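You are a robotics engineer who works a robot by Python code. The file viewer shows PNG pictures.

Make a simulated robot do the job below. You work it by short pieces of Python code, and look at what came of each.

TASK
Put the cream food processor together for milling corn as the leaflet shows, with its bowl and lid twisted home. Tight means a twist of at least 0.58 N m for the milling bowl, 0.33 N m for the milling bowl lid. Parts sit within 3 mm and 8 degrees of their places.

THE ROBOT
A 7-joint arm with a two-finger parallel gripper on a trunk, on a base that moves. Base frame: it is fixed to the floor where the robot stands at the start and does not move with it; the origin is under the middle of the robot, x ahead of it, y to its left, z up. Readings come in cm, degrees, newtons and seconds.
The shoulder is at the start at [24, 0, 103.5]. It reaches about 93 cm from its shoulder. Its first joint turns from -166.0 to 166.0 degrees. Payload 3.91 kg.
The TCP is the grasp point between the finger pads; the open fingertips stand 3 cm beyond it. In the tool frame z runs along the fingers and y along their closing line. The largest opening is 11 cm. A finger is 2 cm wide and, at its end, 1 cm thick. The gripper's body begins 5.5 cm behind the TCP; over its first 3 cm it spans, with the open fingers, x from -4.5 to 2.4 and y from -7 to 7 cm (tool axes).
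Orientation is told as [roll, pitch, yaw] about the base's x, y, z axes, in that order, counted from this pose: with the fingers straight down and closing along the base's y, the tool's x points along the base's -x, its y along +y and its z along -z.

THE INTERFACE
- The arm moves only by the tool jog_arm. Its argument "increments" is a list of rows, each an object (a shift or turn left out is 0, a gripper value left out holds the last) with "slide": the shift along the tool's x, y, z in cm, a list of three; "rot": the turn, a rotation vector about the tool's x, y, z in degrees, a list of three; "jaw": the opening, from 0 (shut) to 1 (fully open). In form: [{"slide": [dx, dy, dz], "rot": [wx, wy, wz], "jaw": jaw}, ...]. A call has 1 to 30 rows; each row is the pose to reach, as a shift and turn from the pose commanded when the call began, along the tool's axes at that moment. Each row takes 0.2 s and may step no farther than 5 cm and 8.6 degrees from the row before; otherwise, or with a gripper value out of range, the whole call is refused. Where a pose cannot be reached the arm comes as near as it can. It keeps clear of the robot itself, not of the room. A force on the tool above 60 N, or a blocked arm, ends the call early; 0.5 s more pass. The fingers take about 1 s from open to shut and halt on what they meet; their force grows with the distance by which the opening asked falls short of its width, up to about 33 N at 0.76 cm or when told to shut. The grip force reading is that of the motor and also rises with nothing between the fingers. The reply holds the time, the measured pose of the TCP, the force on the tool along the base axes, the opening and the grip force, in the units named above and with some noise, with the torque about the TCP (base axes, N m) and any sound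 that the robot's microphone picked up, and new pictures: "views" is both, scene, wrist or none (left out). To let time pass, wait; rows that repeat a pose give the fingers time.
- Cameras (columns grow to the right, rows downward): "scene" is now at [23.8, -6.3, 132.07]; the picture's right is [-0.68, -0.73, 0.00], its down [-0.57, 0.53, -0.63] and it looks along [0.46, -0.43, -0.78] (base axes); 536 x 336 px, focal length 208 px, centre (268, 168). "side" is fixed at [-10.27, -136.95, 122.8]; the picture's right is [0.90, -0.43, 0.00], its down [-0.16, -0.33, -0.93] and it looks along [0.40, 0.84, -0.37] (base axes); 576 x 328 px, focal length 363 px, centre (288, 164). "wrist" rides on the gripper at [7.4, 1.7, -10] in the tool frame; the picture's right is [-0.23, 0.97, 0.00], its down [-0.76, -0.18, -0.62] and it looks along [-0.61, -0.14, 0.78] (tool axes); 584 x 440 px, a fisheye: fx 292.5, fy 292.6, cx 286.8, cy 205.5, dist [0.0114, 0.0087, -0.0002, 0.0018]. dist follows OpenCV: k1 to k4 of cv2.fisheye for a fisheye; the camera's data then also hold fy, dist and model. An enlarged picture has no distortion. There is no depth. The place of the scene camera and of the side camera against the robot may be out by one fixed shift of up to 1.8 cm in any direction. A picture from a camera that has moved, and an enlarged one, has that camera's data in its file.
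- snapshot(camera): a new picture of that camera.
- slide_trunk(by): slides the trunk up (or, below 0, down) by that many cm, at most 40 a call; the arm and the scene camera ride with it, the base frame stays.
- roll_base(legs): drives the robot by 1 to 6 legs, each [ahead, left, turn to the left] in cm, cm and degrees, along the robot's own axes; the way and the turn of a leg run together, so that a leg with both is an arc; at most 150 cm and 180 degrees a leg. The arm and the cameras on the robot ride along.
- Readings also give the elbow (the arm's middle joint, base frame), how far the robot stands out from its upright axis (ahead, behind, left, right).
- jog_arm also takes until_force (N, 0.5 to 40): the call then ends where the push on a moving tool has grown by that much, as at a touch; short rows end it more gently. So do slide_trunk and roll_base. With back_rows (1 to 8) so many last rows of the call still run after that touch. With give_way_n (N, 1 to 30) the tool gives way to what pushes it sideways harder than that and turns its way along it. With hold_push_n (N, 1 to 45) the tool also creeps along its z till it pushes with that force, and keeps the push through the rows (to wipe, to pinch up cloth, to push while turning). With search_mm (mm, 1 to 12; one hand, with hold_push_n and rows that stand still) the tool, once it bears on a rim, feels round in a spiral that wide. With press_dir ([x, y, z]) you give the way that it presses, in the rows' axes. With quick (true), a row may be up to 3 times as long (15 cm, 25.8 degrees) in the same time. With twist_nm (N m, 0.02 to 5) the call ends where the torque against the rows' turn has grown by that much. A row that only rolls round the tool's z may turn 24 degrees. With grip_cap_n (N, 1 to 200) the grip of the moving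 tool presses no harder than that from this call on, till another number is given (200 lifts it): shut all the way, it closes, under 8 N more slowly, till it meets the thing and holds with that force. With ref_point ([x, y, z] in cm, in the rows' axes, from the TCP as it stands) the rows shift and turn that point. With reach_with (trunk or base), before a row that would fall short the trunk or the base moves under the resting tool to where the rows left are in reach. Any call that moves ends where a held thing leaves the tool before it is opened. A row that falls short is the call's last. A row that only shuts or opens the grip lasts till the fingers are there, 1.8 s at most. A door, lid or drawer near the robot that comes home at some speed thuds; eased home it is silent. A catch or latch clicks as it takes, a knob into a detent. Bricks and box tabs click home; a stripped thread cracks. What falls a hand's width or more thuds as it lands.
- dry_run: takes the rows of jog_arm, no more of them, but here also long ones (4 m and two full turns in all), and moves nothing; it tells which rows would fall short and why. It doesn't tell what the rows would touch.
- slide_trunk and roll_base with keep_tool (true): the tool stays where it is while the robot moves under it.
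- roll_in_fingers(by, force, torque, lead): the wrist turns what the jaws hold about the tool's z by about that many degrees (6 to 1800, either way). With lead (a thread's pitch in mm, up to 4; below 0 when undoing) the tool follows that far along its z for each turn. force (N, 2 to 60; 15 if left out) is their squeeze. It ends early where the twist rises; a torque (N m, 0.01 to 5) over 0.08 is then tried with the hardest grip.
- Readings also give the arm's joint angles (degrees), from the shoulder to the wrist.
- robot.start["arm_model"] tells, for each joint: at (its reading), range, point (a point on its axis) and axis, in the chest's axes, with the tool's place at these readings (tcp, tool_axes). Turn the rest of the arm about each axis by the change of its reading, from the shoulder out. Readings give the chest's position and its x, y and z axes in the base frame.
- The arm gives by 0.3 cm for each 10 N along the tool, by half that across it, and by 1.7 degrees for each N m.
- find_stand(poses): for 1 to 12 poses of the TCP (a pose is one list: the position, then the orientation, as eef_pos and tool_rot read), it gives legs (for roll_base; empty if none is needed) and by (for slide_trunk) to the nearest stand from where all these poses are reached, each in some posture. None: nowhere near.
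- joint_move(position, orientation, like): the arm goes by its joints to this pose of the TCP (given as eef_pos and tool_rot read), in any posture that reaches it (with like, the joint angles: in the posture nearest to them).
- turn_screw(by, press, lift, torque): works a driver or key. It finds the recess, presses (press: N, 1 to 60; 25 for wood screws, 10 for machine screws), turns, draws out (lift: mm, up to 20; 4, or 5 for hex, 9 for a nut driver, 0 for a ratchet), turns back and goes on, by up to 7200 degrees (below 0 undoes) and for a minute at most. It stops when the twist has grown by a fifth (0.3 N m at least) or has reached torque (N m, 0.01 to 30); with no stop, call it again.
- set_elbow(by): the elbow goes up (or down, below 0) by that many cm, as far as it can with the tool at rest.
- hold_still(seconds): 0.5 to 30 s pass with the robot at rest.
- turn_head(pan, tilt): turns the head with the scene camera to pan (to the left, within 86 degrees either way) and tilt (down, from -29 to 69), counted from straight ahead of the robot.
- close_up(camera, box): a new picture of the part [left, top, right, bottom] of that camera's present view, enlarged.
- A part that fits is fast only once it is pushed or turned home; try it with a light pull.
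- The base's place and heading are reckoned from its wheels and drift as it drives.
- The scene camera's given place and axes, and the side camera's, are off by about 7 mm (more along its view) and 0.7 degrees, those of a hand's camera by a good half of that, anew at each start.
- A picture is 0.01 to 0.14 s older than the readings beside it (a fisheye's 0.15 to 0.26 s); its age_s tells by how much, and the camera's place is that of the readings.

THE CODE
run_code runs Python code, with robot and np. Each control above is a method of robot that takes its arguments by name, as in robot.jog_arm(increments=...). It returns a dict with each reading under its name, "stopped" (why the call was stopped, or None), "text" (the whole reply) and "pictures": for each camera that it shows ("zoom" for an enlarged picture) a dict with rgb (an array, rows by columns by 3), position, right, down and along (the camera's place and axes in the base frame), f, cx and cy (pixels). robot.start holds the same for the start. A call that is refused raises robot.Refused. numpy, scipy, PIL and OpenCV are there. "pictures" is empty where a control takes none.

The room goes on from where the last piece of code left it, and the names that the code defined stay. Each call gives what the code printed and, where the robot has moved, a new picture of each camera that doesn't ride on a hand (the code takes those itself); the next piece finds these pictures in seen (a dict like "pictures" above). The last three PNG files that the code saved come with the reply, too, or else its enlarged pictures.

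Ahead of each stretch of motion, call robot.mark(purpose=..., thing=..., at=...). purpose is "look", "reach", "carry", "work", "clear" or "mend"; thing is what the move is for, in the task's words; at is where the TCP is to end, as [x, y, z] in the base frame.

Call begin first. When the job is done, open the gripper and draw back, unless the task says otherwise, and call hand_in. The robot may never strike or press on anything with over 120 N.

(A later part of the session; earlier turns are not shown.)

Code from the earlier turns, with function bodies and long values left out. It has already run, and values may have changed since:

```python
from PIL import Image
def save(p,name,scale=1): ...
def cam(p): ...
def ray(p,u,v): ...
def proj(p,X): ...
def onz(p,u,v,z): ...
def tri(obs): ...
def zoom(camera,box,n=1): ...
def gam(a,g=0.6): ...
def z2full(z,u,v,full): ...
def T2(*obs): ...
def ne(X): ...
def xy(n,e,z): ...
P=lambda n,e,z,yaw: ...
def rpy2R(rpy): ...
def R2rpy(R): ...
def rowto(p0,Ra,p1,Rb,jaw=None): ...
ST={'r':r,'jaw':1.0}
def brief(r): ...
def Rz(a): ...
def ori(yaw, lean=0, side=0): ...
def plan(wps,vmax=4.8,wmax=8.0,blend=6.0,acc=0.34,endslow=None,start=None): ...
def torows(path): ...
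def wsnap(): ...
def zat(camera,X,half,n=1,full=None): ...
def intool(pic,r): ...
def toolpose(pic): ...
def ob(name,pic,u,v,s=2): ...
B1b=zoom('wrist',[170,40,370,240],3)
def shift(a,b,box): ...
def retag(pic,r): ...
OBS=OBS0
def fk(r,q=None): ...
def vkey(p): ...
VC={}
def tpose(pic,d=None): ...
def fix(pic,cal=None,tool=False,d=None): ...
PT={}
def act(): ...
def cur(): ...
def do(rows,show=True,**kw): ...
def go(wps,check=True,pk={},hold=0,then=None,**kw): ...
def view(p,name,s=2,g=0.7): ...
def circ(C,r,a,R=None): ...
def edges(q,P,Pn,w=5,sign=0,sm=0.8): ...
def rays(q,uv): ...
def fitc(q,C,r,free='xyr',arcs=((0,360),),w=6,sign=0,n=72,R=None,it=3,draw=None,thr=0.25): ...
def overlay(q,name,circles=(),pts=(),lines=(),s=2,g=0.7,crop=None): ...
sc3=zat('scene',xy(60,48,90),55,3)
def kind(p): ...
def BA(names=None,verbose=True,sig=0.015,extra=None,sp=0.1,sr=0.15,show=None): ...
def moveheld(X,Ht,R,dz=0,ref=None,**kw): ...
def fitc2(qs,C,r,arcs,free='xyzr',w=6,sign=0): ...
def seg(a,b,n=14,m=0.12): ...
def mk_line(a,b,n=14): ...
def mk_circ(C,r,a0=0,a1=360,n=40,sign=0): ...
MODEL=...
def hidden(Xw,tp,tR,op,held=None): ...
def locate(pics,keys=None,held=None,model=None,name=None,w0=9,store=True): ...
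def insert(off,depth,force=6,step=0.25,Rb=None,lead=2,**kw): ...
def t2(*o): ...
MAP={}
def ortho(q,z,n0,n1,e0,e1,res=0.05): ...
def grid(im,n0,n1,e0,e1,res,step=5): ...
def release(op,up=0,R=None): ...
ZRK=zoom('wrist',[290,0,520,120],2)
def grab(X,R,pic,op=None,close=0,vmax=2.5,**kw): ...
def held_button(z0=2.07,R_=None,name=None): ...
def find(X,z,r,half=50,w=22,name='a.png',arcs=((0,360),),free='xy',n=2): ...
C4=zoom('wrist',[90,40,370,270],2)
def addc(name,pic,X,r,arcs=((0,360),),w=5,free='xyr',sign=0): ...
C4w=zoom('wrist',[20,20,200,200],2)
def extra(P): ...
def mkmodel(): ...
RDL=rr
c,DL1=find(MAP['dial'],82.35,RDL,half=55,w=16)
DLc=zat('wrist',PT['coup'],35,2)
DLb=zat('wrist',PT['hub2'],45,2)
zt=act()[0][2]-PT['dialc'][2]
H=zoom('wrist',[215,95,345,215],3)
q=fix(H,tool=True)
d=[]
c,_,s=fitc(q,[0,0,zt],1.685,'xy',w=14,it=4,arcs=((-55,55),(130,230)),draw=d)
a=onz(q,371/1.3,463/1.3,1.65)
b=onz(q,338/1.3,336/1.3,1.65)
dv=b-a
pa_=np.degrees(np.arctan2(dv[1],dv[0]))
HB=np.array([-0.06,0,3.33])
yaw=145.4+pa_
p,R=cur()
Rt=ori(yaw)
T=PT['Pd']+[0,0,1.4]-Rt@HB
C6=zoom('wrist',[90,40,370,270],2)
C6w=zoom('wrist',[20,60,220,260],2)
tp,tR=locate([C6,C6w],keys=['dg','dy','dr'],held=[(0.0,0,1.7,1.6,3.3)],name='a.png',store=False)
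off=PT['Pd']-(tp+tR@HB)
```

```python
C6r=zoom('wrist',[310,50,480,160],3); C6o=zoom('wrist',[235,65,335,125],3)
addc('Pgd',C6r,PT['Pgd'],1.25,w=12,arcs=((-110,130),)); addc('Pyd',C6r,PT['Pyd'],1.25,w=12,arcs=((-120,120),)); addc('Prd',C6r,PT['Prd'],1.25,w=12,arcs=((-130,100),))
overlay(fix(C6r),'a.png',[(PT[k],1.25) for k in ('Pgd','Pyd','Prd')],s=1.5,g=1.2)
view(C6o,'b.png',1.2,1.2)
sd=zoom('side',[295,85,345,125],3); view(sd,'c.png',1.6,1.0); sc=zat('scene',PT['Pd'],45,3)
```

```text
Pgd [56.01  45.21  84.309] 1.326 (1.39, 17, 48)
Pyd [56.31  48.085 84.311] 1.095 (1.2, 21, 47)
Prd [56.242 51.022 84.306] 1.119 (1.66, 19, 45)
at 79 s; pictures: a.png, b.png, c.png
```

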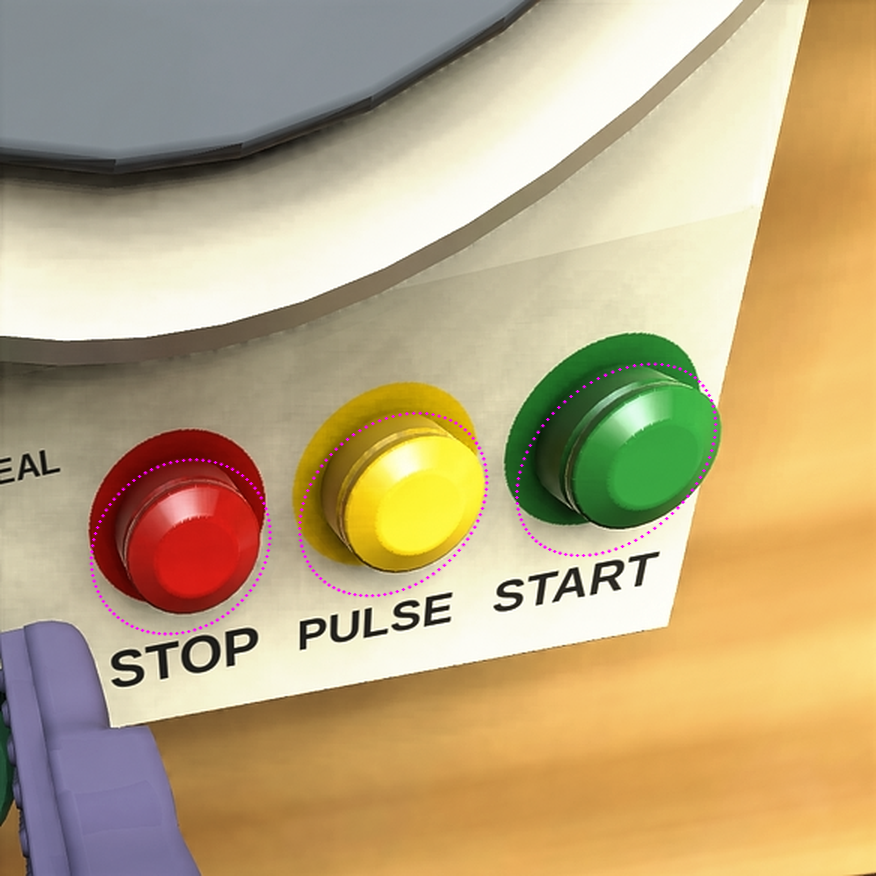

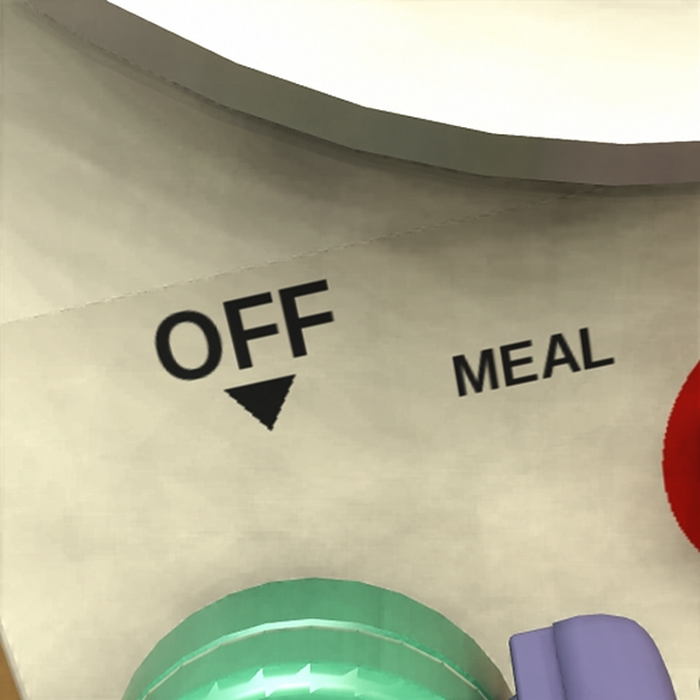

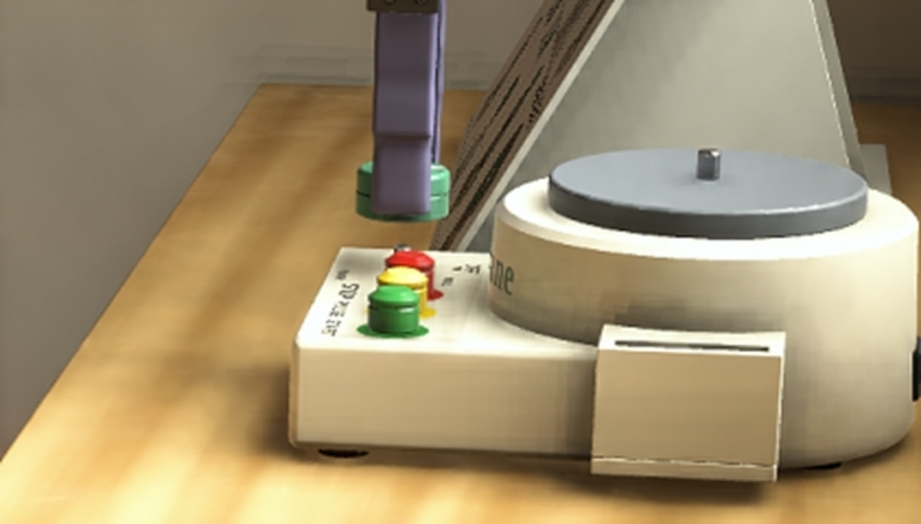

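```python
for k in ('Pgd','Pyd','Prd'): OBS[k].pop()
sh=xy(0.42,0.04,0)
addc('Pgd',C6r,PT['Pgd']+sh,1.25,w=5,arcs=((-55,150),)); addc('Pyd',C6r,PT['Pyd']+sh,1.25,w=5,arcs=((-70,130),)); addc('Prd',C6r,PT['Prd']+sh,1.25,w=5,arcs=((-90,100),))
ob('Poff',C6o,271,431,1.2); ob('Poff',C4,623,616,1.5); ob('Poff',sc3,485,499,2.5)
BA(extra=extra,show=('Po','Pd','Pr','Pg','Ps')); mkmodel()
tp,tR=tpose(C6); off=PT['Pd']-(tp+tR@HB); print(ne(tp),R2rpy(tR),'offset',ne(off), 'act',ne(act()[0]),'cam',ne(toolpose(C6)[0]))
overlay(fix(sd),'a.png',[(tp+tR@HB,1.69)],pts=[PT['Pd'],PT['Ps']],s=1.6,g=1.0)
overlay(fix(sc),'b.png',[(tp+tR@HB,1.69)],pts=[PT['Pd'],PT['Ps']],s=1.6,g=1.0)
```

```text
Pgd [56.587 45.467 84.309] 1.212 (0.02, 40, 41)
Pyd [56.563 48.265 84.311] 1.206 (0.02, 40, 40)
Prd [56.537 51.057 84.306] 1.21 (0.01, 38, 38)
cal [-0.449  0.279 -0.029 -0.118  0.155 -0.125  0.963  0.089  2.959] sd [0.051 0.042 0.067 0.133 0.16  0.118 0.015 0.019 0.046] 
 {'side': array([ 1.852, -0.699, -0.325, -0.17 , -0.327, -0.246]), 'scene': array([ 0.221, -0.83 , -0.823,  0.511, -0.858,  0.043]), 'scene2': array([ 0.665,  0.298, -0.896,  0.778, -0.016,  0.177])} rms 0.6445715192433725
view [ 62. -64. 106.] [ 0.165 -0.015  0.047  0.003 -0.084 -0.005]
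view [ 64. -64.  99.] [-0.13   0.027  0.024  0.021  0.104  0.01 ]
view [ 64. -64.  99.] [-0.146  0.024 -0.065  0.015  0.023 -0.003]
view [ 70. -68. 103.] [ 0.102 -0.03   0.022  0.017 -0.164 -0.056]
view [ 54.  36. 107.] [ 0.058  0.004 -0.025  0.079  0.052 -0.025]
view [55. 38. 99.] [ 0.003 -0.06  -0.053  0.108 -0.004 -0.027]
view [ 54.  43. 100.] [ 0.026 -0.064 -0.165 -0.038  0.023  0.008]
view [ 63.  54. 100.] [-0.101  0.142  0.487 -0.022  0.043 -0.   ]
Pg [56.176 45.211 85.002] [0.058 0.061 0.095] [0.01, 0.01, 0.02]
Pgd [56.181 45.213 84.227] [0.057 0.06  0.095] [0.01, 0.05, 0.04, 0.01, 0.02, 0.03]
Ps [66.598 51.076 89.782] [0.095 0.068 0.101] [0.03, 0.07, 0.04, 0.02]
Ps1 [64.038 41.065 85.039] [0.064 0.067 0.091] [0.01, 0.03, 0.02, 0.01]
Ps2 [64.039 42.021 85.035] [0.064 0.066 0.091] [0.02, 0.02, 0.01, 0.01]
Ps3 [69.217 42.072 85.036] [0.074 0.075 0.091] [0.02, 0.02, 0.01]
Ps4 [69.254 41.113 85.037] [0.074 0.076 0.091] [0.01, 0.02, 0.0]
Pr [56.147 51.02  85.004] [0.061 0.067 0.095] [0.0, 0.0]
Pd [55.439 55.511 85.003] [0.091 0.096 0.095] [0.02, 0.02]
Prd [56.146 51.02  84.228] [0.061 0.067 0.096] [0.03, 0.02, 0.02, 0.01]
Poff [57.225 55.522 84.325] [0.069 0.078 0.104] [0.04, 0.08, 0.12]
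[55.354 55.507 90.297] [  0.138  -0.128 146.623] offset [ 0.152  0.014 -1.964] act [55.497 55.404 89.726] cam [55.518 55.448 89.811]
at 79 s; pictures: a.png, b.png
```

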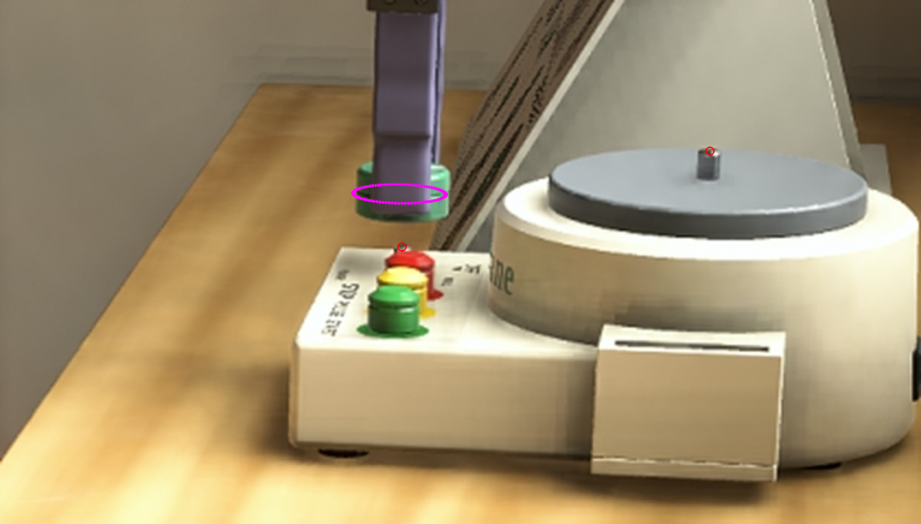

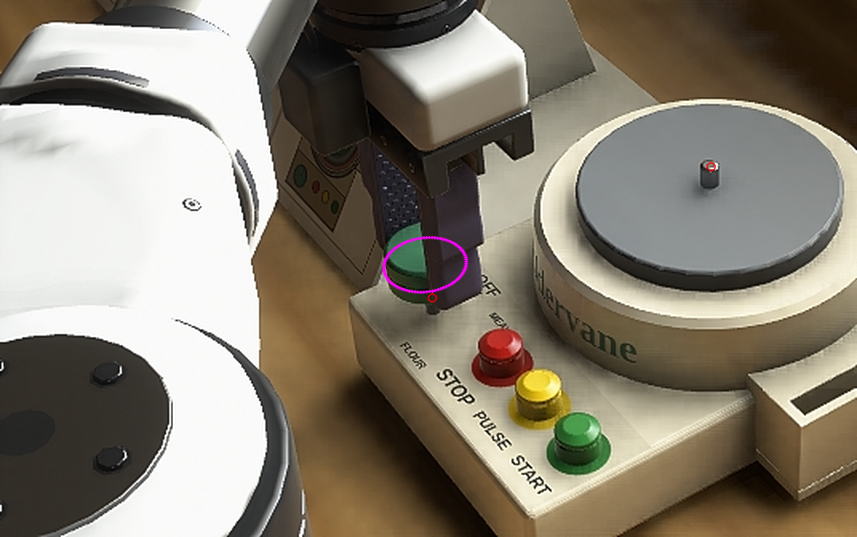

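```python
for k in ('Pgd','Pyd','Prd'): OBS[k].pop()
OBS['Poff'].pop(0); VC.pop(vkey(C6))
r=robot.hold_still(seconds=0.5); ST['r']=r; brief(r)
C6r=zoom('wrist',[310,50,480,160],3); C6o=zoom('wrist',[235,65,335,125],3)
BA(extra=extra,verbose=False)
cs=[]
q=fix(C6r); c,rr,s=fitc(q,PT['Prd'],1.25,'xy',arcs=((-90,100),),w=10); sh=c-PT['Prd']; print(ne(sh),s)
addc('Pgd',C6r,PT['Pgd']+sh,1.25,w=5,arcs=((-55,150),)); addc('Pyd',C6r,PT['Pyd']+sh,1.25,w=5,arcs=((-70,130),)); addc('Prd',C6r,PT['Prd']+sh,1.25,w=5,arcs=((-90,100),))
view(C6o,'a.png',1.2,1.2)
```

```text
t=79.8 ne=[55.568 55.548 89.83 ] rot=[0.1, 0.0, 146.7] F=[0.1, -0.3, -0.2] M=[0.02, 0.02, 0.05] open=3.28 grip=33.1 q=[-88.9, 89.4, 90.8, 40.5, 89.7, 89.1, 46.9] elb=[ 34.  26. 111.] chz=111.29 stop=None ['mean force: [-0.07, 0.44, 0.22]']
cal [-0.422  0.288 -0.023 -0.087  0.08  -0.146  0.965  0.094  2.971] sd [0.051 0.043 0.067 0.136 0.163 0.12  0.015 0.02  0.045] 
 {'side': array([ 1.853, -0.704, -0.379, -0.126, -0.34 , -0.288]), 'scene': array([ 0.165, -0.83 , -0.896,  0.554, -0.898,  0.056]), 'scene2': array([ 0.675,  0.221, -0.836,  0.786, -0.111,  0.164])} rms 0.6052776031719737
[ 0.029 -0.021  0.   ] (0.31, 38, 38)
Pgd [56.162 45.155 84.318] 1.268 (0.03, 40, 41)
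Pyd [56.137 48.079 84.321] 1.261 (0.01, 40, 40)
Prd [56.107 51.001 84.316] 1.265 (0.01, 38, 38)
at 80 s; pictures: scene, side, a.png
```

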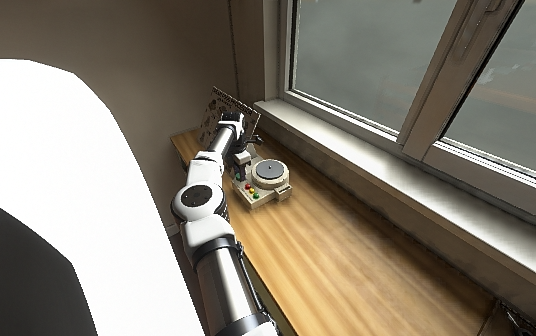

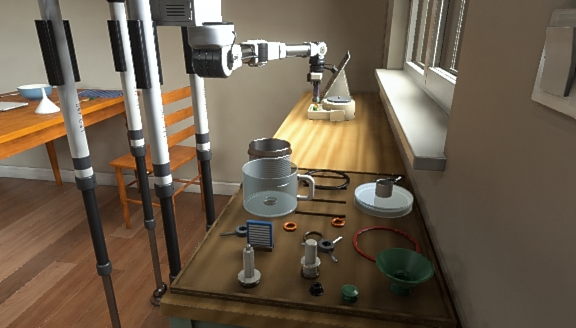

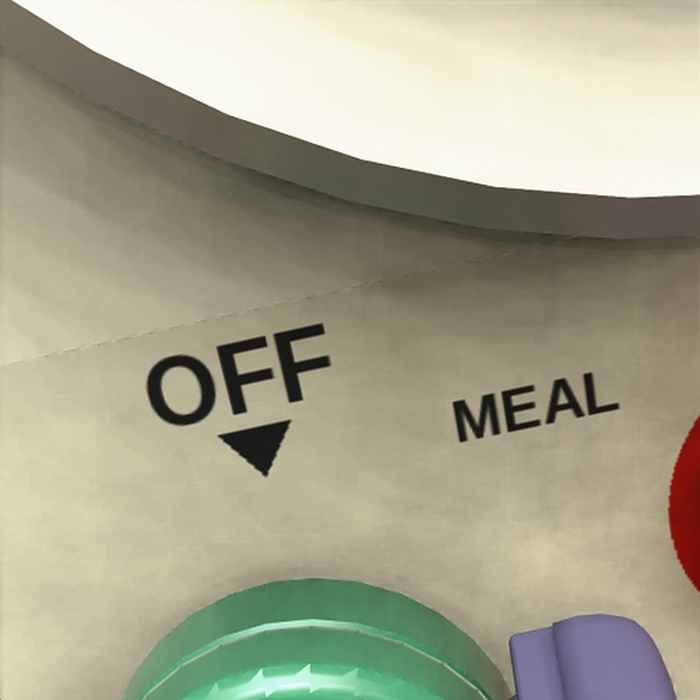

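```python
ob('Poff',C6o,266,477,1.2)
BA(extra=extra,show=('Po','Pd','Pr','Pg','Ps')); mkmodel()
tp,tR=tpose(C6o); off=PT['Pd']-(tp+tR@HB); print(ne(tp),R2rpy(tR),'offset',ne(off))
dv=ne(PT['Pr']-PT['Pg']); print('base yaw',np.degrees(np.arctan2(-dv[0],dv[1])))
if np.linalg.norm(off[:2])<0.4:
    insert(off,-off[2]+0.77+0.9,force=15,step=0.25)
    C6r=zoom('wrist',[310,50,500,170],2)
    MODEL.update({'dg':mk_circ(PT['Pgd'],1.255,-55,150),'dy':mk_circ(PT['Pyd'],1.255,-70,130),'dr':mk_circ(PT['Prd'],1.255,-90,100)})
    tp,tR=locate([C6r],keys=['dg','dy','dr'],held=[(0.0,0,1.7,1.6,3.3)],store=False); print('bottom rel pin top',ne(tp+tR@HB-PT['Pd']))
    view(zoom('wrist',[210,70,400,220],2),'a.png',1,1.2)
```

```text
cal [-0.427  0.292 -0.018 -0.075  0.09  -0.135  0.965  0.093  2.971] sd [0.05  0.042 0.066 0.131 0.156 0.118 0.015 0.019 0.044] 
 {'side': array([ 1.866, -0.693, -0.404, -0.113, -0.341, -0.274]), 'scene': array([ 0.179, -0.863, -0.923,  0.555, -0.89 ,  0.062]), 'scene2': array([ 0.627,  0.215, -0.892,  0.846, -0.093,  0.184])} rms 0.5953776554574889
view [ 62. -64. 106.] [ 0.166 -0.012  0.045  0.015 -0.086 -0.007]
view [ 64. -64.  99.] [-0.126  0.024  0.029  0.03   0.102  0.007]
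view [ 64. -64.  99.] [-0.148  0.025 -0.061  0.015  0.023 -0.003]
view [ 70. -68. 103.] [ 0.103 -0.03   0.02   0.014 -0.162 -0.052]
view [ 54.  36. 107.] [0.027 0.03  0.045 0.084 0.05  0.002]
view [55. 38. 99.] [-0.014 -0.026  0.017  0.088 -0.006 -0.02 ]
view [ 54.  43. 100.] [-0.007 -0.037 -0.063  0.015  0.031  0.044]
view [ 63.  54. 100.] [-0.012  0.032 -0.022  0.01  -0.    -0.039]
Pg [56.134 45.205 85.105] [0.055 0.056 0.084] [0.01, 0.01, 0.02]
Pgd [56.138 45.205 84.336] [0.055 0.056 0.084] [0.01, 0.05, 0.03, 0.02, 0.01, 0.02]
Ps [66.538 51.071 89.89 ] [0.092 0.064 0.091] [0.03, 0.07, 0.04, 0.02]
Ps1 [63.992 41.074 85.129] [0.062 0.065 0.082] [0.01, 0.02, 0.02, 0.01]
Ps2 [63.993 42.029 85.125] [0.062 0.064 0.082] [0.02, 0.01, 0.01, 0.01]
Ps3 [69.17  42.084 85.127] [0.071 0.072 0.082] [0.01, 0.02, 0.01]
Ps4 [69.207 41.126 85.127] [0.071 0.074 0.082] [0.01, 0.02, 0.0]
Pr [56.098 51.026 85.107] [0.058 0.062 0.085] [0.0, 0.0]
Pd [55.39  55.517 85.106] [0.088 0.091 0.085] [0.02, 0.02]
Prd [56.096 51.026 84.334] [0.057 0.061 0.085] [0.03, 0.02, 0.03, 0.01]
Poff [57.176 55.564 84.396] [0.064 0.071 0.096] [0.07, 0.12, 0.05]
[55.465 55.477 89.825] [  0.051   0.078 146.641] offset [-0.02   0.044 -1.389]
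base yaw 0.3533964274505639
t=83.0 ne=[55.453 55.468 87.88 ] rot=[0.0, 0.0, 146.7] F=[-0.7, -0.5, 1.7] M=[0.05, 0.02, 0.0] open=3.28 grip=32.9 q=[-88.5, 88.0, 91.4, 39.7, 90.2, 87.6, 47.3] elb=[ 35.  26. 110.] chz=111.27 stop=stopped in row 13: the force on the tool changed by as much as was asked; the commanded pose now lies on the row's line, as far along as the tool got ["joints allow a turn about the tool's z of: [120.0, -220.0]", 'heard: snap', "stopped in row 13: the force on the tool changed by as much as was asked; the commanded pose now lies on the row's line, as far along as the tool got"]
went [-0.075  0.005 -1.898]
locate d [ 0.133  0.019 -0.09  -0.392  0.015 -0.035] med 0.14 inl 119 120 ['dg', 'dy', 'dr']
bottom rel pin top [ 0.016  0.032 -0.572]
at 83 s; pictures: scene, side, a.png
```

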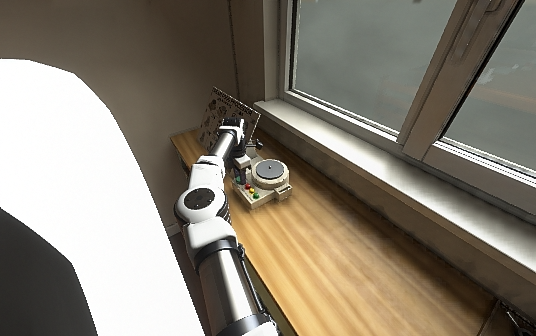

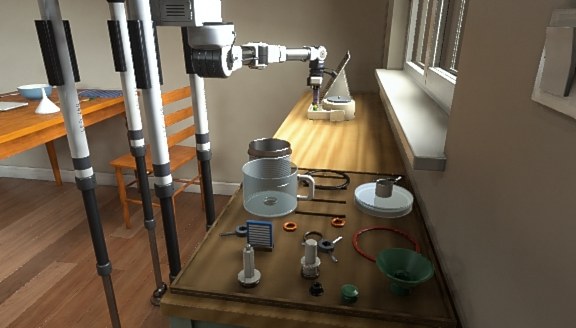

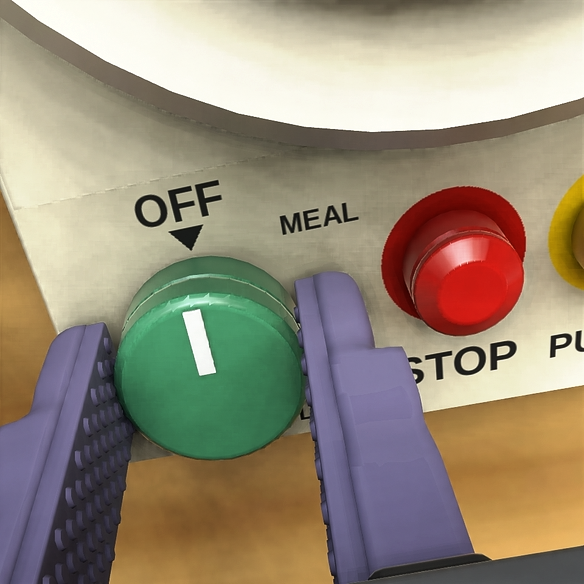

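```python
for h in (81,81.3,81.6,82): print('slot floor',ne(onz(fix(C4w),337/1.5,306/1.5,h)))
robot.mark(purpose='clear',thing='dial',at=list(xy(55.4,55.5,96)))
release(4.0)
p,R=cur()
robot.mark(purpose='reach',thing='filter',at=list(xy(56.5,-59.3,88.3)))
go([(p+[0,0,9],R,None),(xy(61,-10,99),ori(145),2.6),(xy(57.5,-56,98),ori(145),2.6),(xy(57.3,-59.3,94.5),ori(145),2.6)],pk=dict(vmax=4.95,acc=0.6,endslow=0.4),hold=3)
FI=zat('wrist',xy(56.5,-59.3,85),70,2)
overlay(fix(FI),'a.png',pts=[MAP['fl'],MAP['fr']],s=1.5)
sc=zat('scene',PT['Pd'],45,2); view(sc,'b.png',1.4,1.0)
```

```text
slot floor [69.538 41.065 81.   ]
slot floor [69.287 41.111 81.3  ]
slot floor [69.036 41.157 81.6  ]
slot floor [68.701 41.218 82.   ]
t=89.9 ne=[ 57.444 -59.234  94.36 ] rot=[0.1, 0.0, 144.8] F=[0.4, 0.1, -0.7] M=[-0.02, -0.01, -0.02] open=2.58 grip=0.0 q=[17.7, 103.2, 98.8, 88.4, 76.4, 81.8, -103.8] elb=[ 63. -24. 119.] chz=111.56 stop=None ['mean force: [-0.05, -0.71, -0.38]', "joints allow a turn about the tool's z of: [270.0, -70.0]"]
at 90 s; pictures: scene, side, a.png, b.png
```

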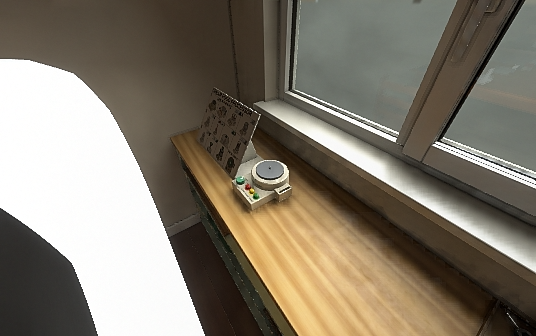

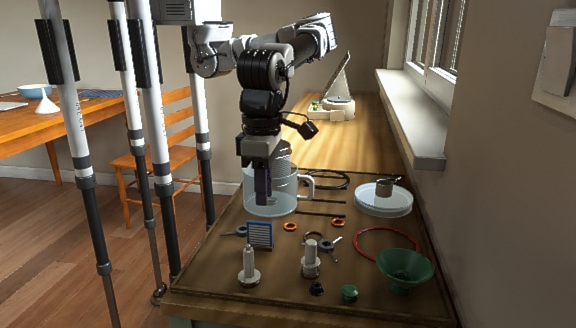

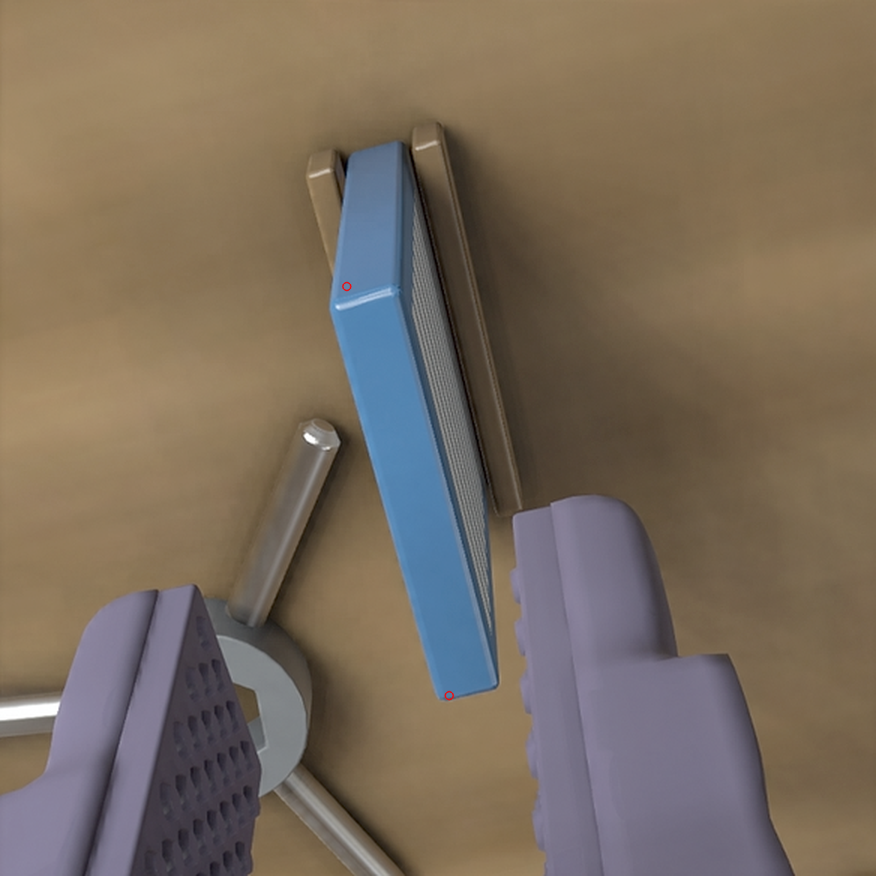

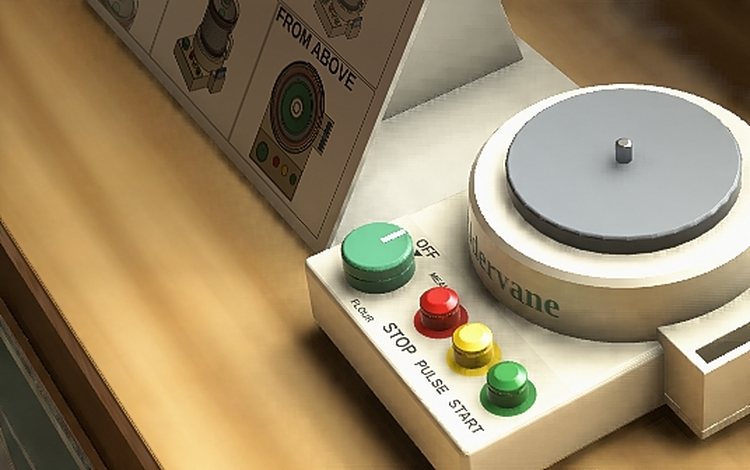

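```python
q=fix(FI)
cs=np.array([onz(q,u/1.5,v/1.5,86.85) for u,v in [(331,304),(401,287),(498,686),(440,700)]]); print(np.array([ne(c) for c in cs]))
print('bottom',[ne(onz(q,u/1.5,v/1.5,80.87)) for u,v in [(349,153),(405,141)]])
c=cs.mean(0); dv=ne(cs[0]+cs[1]-cs[2]-cs[3]); a=np.degrees(np.arctan2(dv[1],dv[0])); print(ne(c),a)
grab([c[0],c[1],88.35],ori(145+a),FI,op=2.4)
H=zoom('wrist',[220,60,360,230],3); view(H,'a.png',1.5,0.8)
sd=zoom('side',[225,195,300,255],2); view(sd,'b.png',1.2,0.7)
```

```text
[[ 58.861 -59.101  86.85 ]
 [ 58.864 -59.854  86.85 ]
 [ 53.984 -59.884  86.85 ]
 [ 53.953 -59.155  86.85 ]]
bottom [array([ 58.887, -59.091,  80.87 ]), array([ 58.863, -59.847,  80.87 ])]
[ 56.415 -59.498  86.85 ] 0.4923953612057906
t=92.0 ne=[ 56.516 -59.408  88.21 ] rot=[0.0, 0.1, 145.4] F=[-0.7, -0.4, 0.7] M=[0.03, -0.01, -0.02] open=0.66 grip=32.6 q=[19.0, 98.9, 103.2, 89.1, 80.7, 77.1, -106.2] elb=[ 63. -25. 116.] chz=111.56 stop=None ["joints allow a turn about the tool's z of: [270.0, -80.0]"]
at 92 s; pictures: scene, side, a.png, b.png
```

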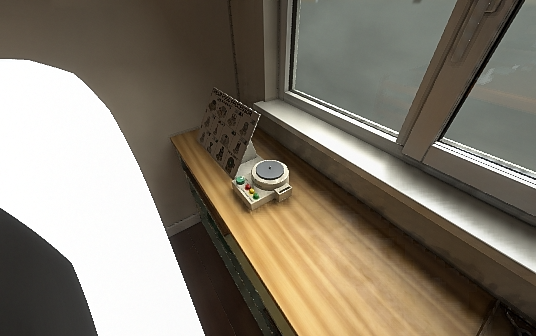

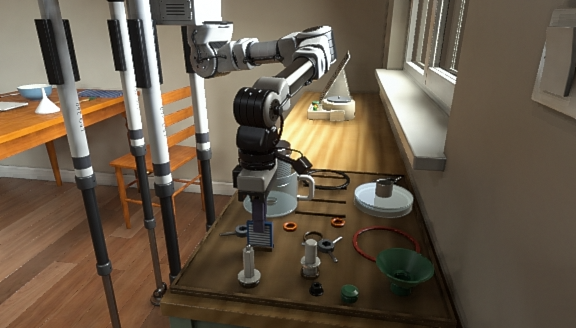

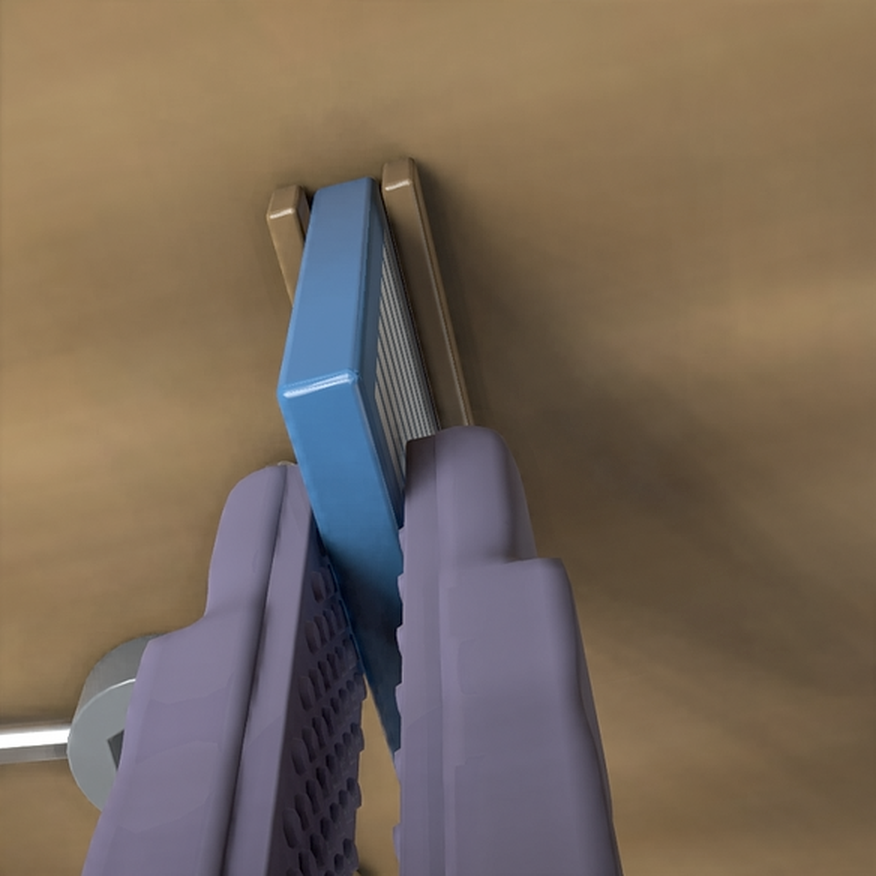

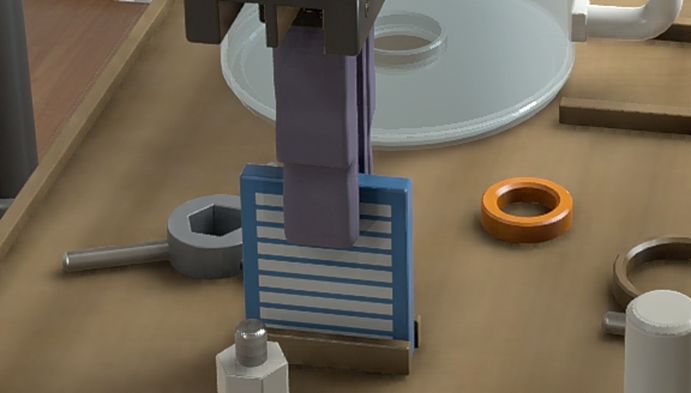

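```python
q=fix(H,tool=True)
print([onz(q,u/1.5,v/1.5,1.4) for u,v in [(278,392),(360,375)]],[onz(q,u/1.5,v/1.5,7.38) for u,v in [(315,191),(377,177)]])
SL=np.mean([PT[k] for k in ('Ps1','Ps2','Ps3','Ps4')],0); print(ne(SL))
HB=np.array([-0.03,0,7.38])
robot.mark(purpose='carry',thing='filter',at=list(xy(66.6,41.6,88.8)))
p,R=cur(); Rt=ori(145.5); T=SL+[0,0,1.5]-Rt@HB
go([(p+[0,0,14.5],R,None),(xy(63,-10,103),ori(145.5),None),(T+xy(0,0,7),Rt,None),(T,Rt,None)],pk=dict(vmax=4.95,blend=5,acc=0.5,endslow=0.35),hold=3)
C7=zoom('wrist',[170,20,400,220],3); view(C7,'a.png',1.6,1.2)
```

```text
[array([ 2.406, -0.34 ,  1.4  ]), array([2.394, 0.403, 1.4  ])] [array([ 2.406, -0.369,  7.38 ]), array([2.393, 0.409, 7.38 ])]
[66.591 41.578 85.127]
t=98.0 ne=[66.578 41.76  94.06 ] rot=[0.0, 0.1, 145.4] F=[0.7, 0.4, -0.1] M=[0.01, 0.0, 0.02] open=0.66 grip=32.7 q=[-89.5, 91.9, 87.7, 69.9, 89.1, 92.8, 19.4] elb=[ 34.  26. 113.] chz=111.52 stop=None ['mean force: [-0.35, 0.01, -0.2]', "joints allow a turn about the tool's z of: [150.0, -190.0]"]
at 98 s; pictures: scene, side, a.png
```

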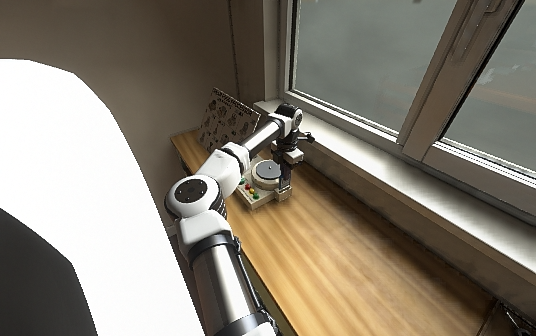

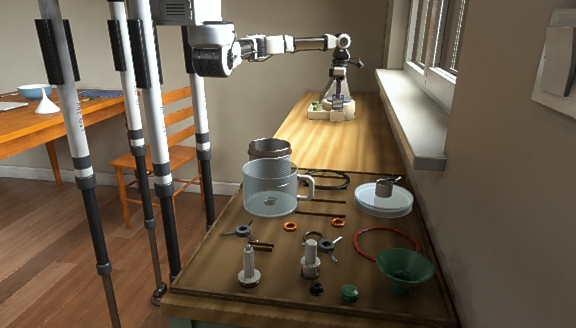

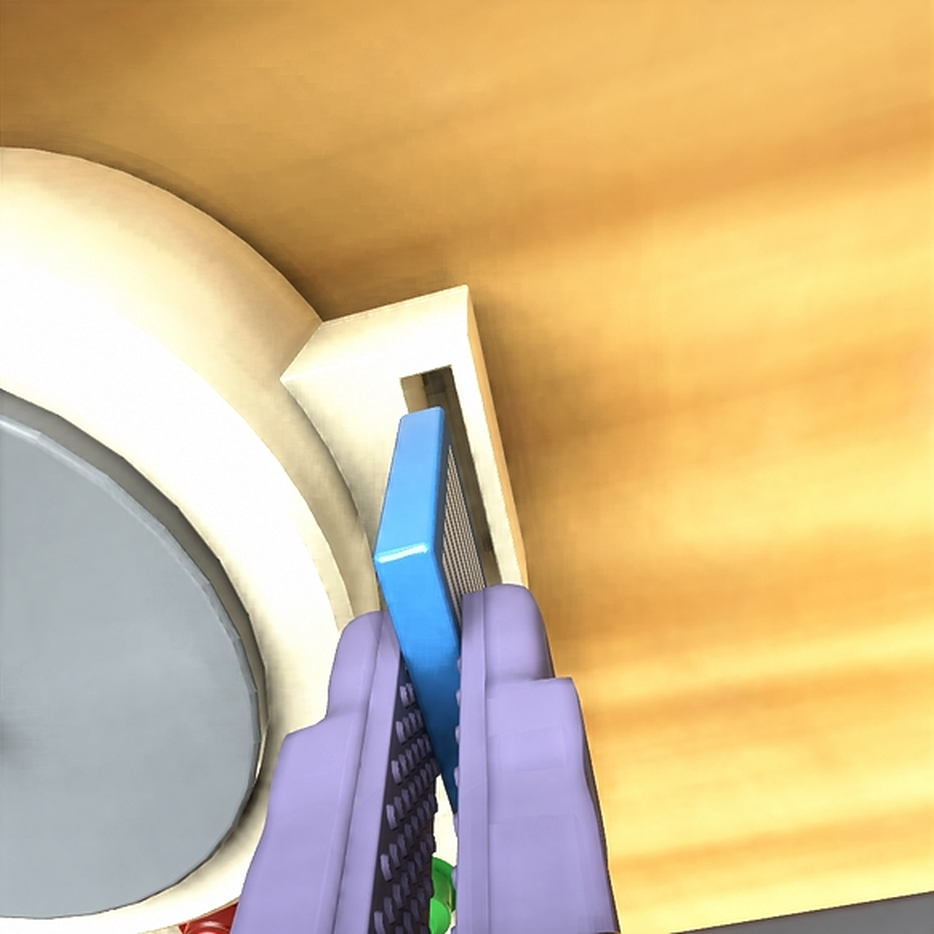

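```python
q=fix(C7); tp,tR=tpose(C7)
s3_=onz(q,400.5/1.6,378/1.6,SL[2]); s4_=onz(q,452/1.6,366/1.6,SL[2]); print(ne(s3_),ne(s4_),'model',ne(PT['Ps3']),ne(PT['Ps4']))
qt=fix(C7,tool=True); fb=np.array([onz(qt,u/1.6,v/1.6,7.38) for u,v in [(401,416),(445,406)]]); print(fb)
HB=fb.mean(0)-[2.45,0,0]
slc=(s3_+s4_)/2+(SL-(PT['Ps3']+PT['Ps4'])/2)
off=slc-(tp+tR@HB); print(ne(off),R2rpy(tR))
C7p=zoom('wrist',[20,120,260,330],3)
if np.linalg.norm(off[:2])<0.4:
    insert(off,-off[2]+3.75+0.9,force=15,step=0.35)
    print('bottom z',act()[0][2]-7.38)
    sc=zat('scene',SL,45,2); view(sc,'a.png',1.4,1.0)
```

```text
[69.202 41.933 85.127] [69.194 40.964 85.127] model [69.17  42.084 85.127] [69.207 41.126 85.127]
[[ 2.426 -0.357  7.38 ]
 [ 2.414  0.422  7.38 ]]
[ 0.094 -0.07  -1.543] [ -0.044  -0.142 145.353]
t=102.4 ne=[66.704 41.58  88.78 ] rot=[-0.1, 0.1, 145.4] F=[0.1, 0.2, 3.6] M=[0.04, -0.03, 0.01] open=0.66 grip=32.5 q=[-89.5, 88.1, 90.7, 70.1, 91.6, 88.7, 19.1] elb=[ 34.  26. 110.] chz=111.52 stop=stopped in row 18: the force on the tool changed by as much as was asked; the commanded pose now lies on the row's line, as far along as the tool got ["joints allow a turn about the tool's z of: [150.0, -190.0]", "stopped in row 18: the force on the tool changed by as much as was asked; the commanded pose now lies on the row's line, as far along as the tool got"]
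went [ 0.093 -0.158 -5.305]
bottom z 81.4116508704923
at 102 s; pictures: scene, side, a.png
```

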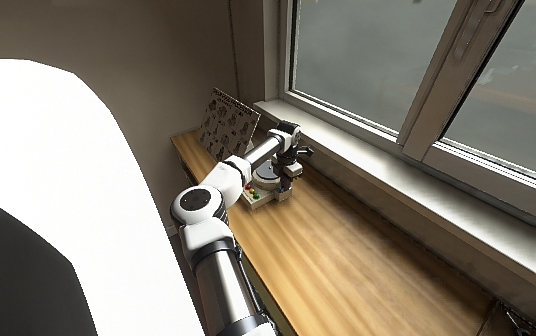

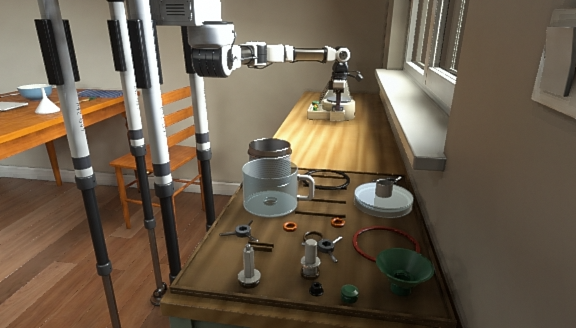

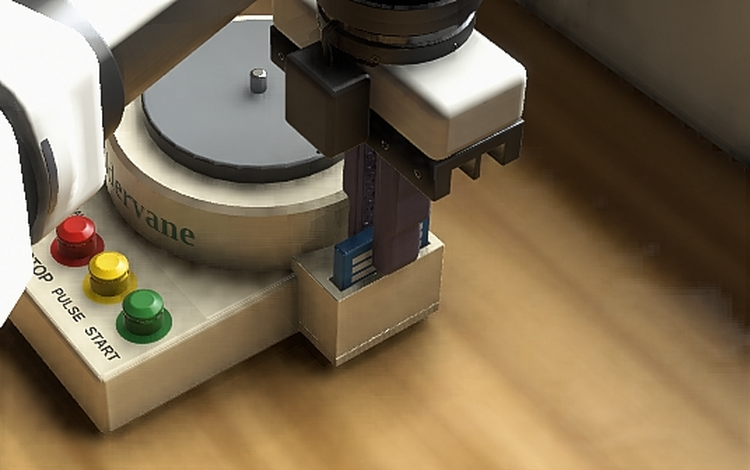

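```python
robot.mark(purpose='work',thing='filter',at=list(xy(66.7,41.6,88.7)))
r=insert([0,0],1.5,force=22,step=0.25)
H2=zoom('wrist',[220,60,360,230],2); view(H2,'a.png',1,1.0)
```

```text
t=104.2 ne=[66.73  41.561 88.93 ] rot=[-0.1, 0.2, 145.4] F=[0.1, -0.6, 4.7] M=[0.06, 0.0, -0.03] open=0.66 grip=32.9 q=[-89.4, 88.2, 90.8, 69.8, 91.5, 88.5, 19.3] elb=[ 34.  26. 110.] chz=111.4 stop=stopped in row 6: the force on the tool changed by as much as was asked; the commanded pose now lies on the row's line, as far along as the tool got ["joints allow a turn about the tool's z of: [150.0, -190.0]", "stopped in row 6: the force on the tool changed by as much as was asked; the commanded pose now lies on the row's line, as far along as the tool got"]
went [-0.008  0.066  0.029]
at 104 s; pictures: scene, side, a.png
```

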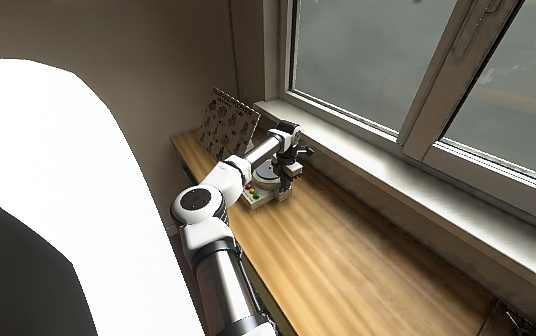

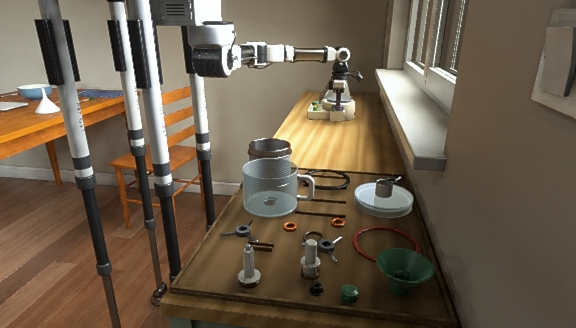

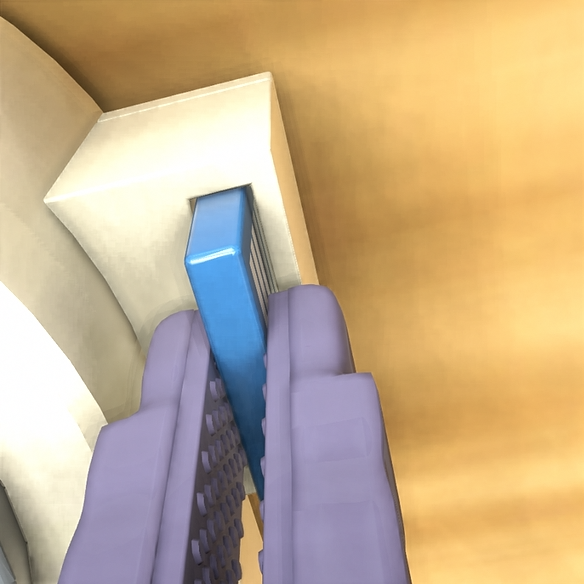

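```python
rk=zoom('side',[296,163,356,197],3); view(rk,'a.png',2,0.55)
view(ZRK,'b.png',1.5,0.5)
overlay(fix(C7p),'c.png',[(xy(66.54,51.07,88.7),5.5),(xy(66.54,51.07,87.85),5.5)],pts=[PT['Ps']],s=1.5,g=1.2)
```

```text
at 104 s; pictures: a.png, b.png, c.png
```

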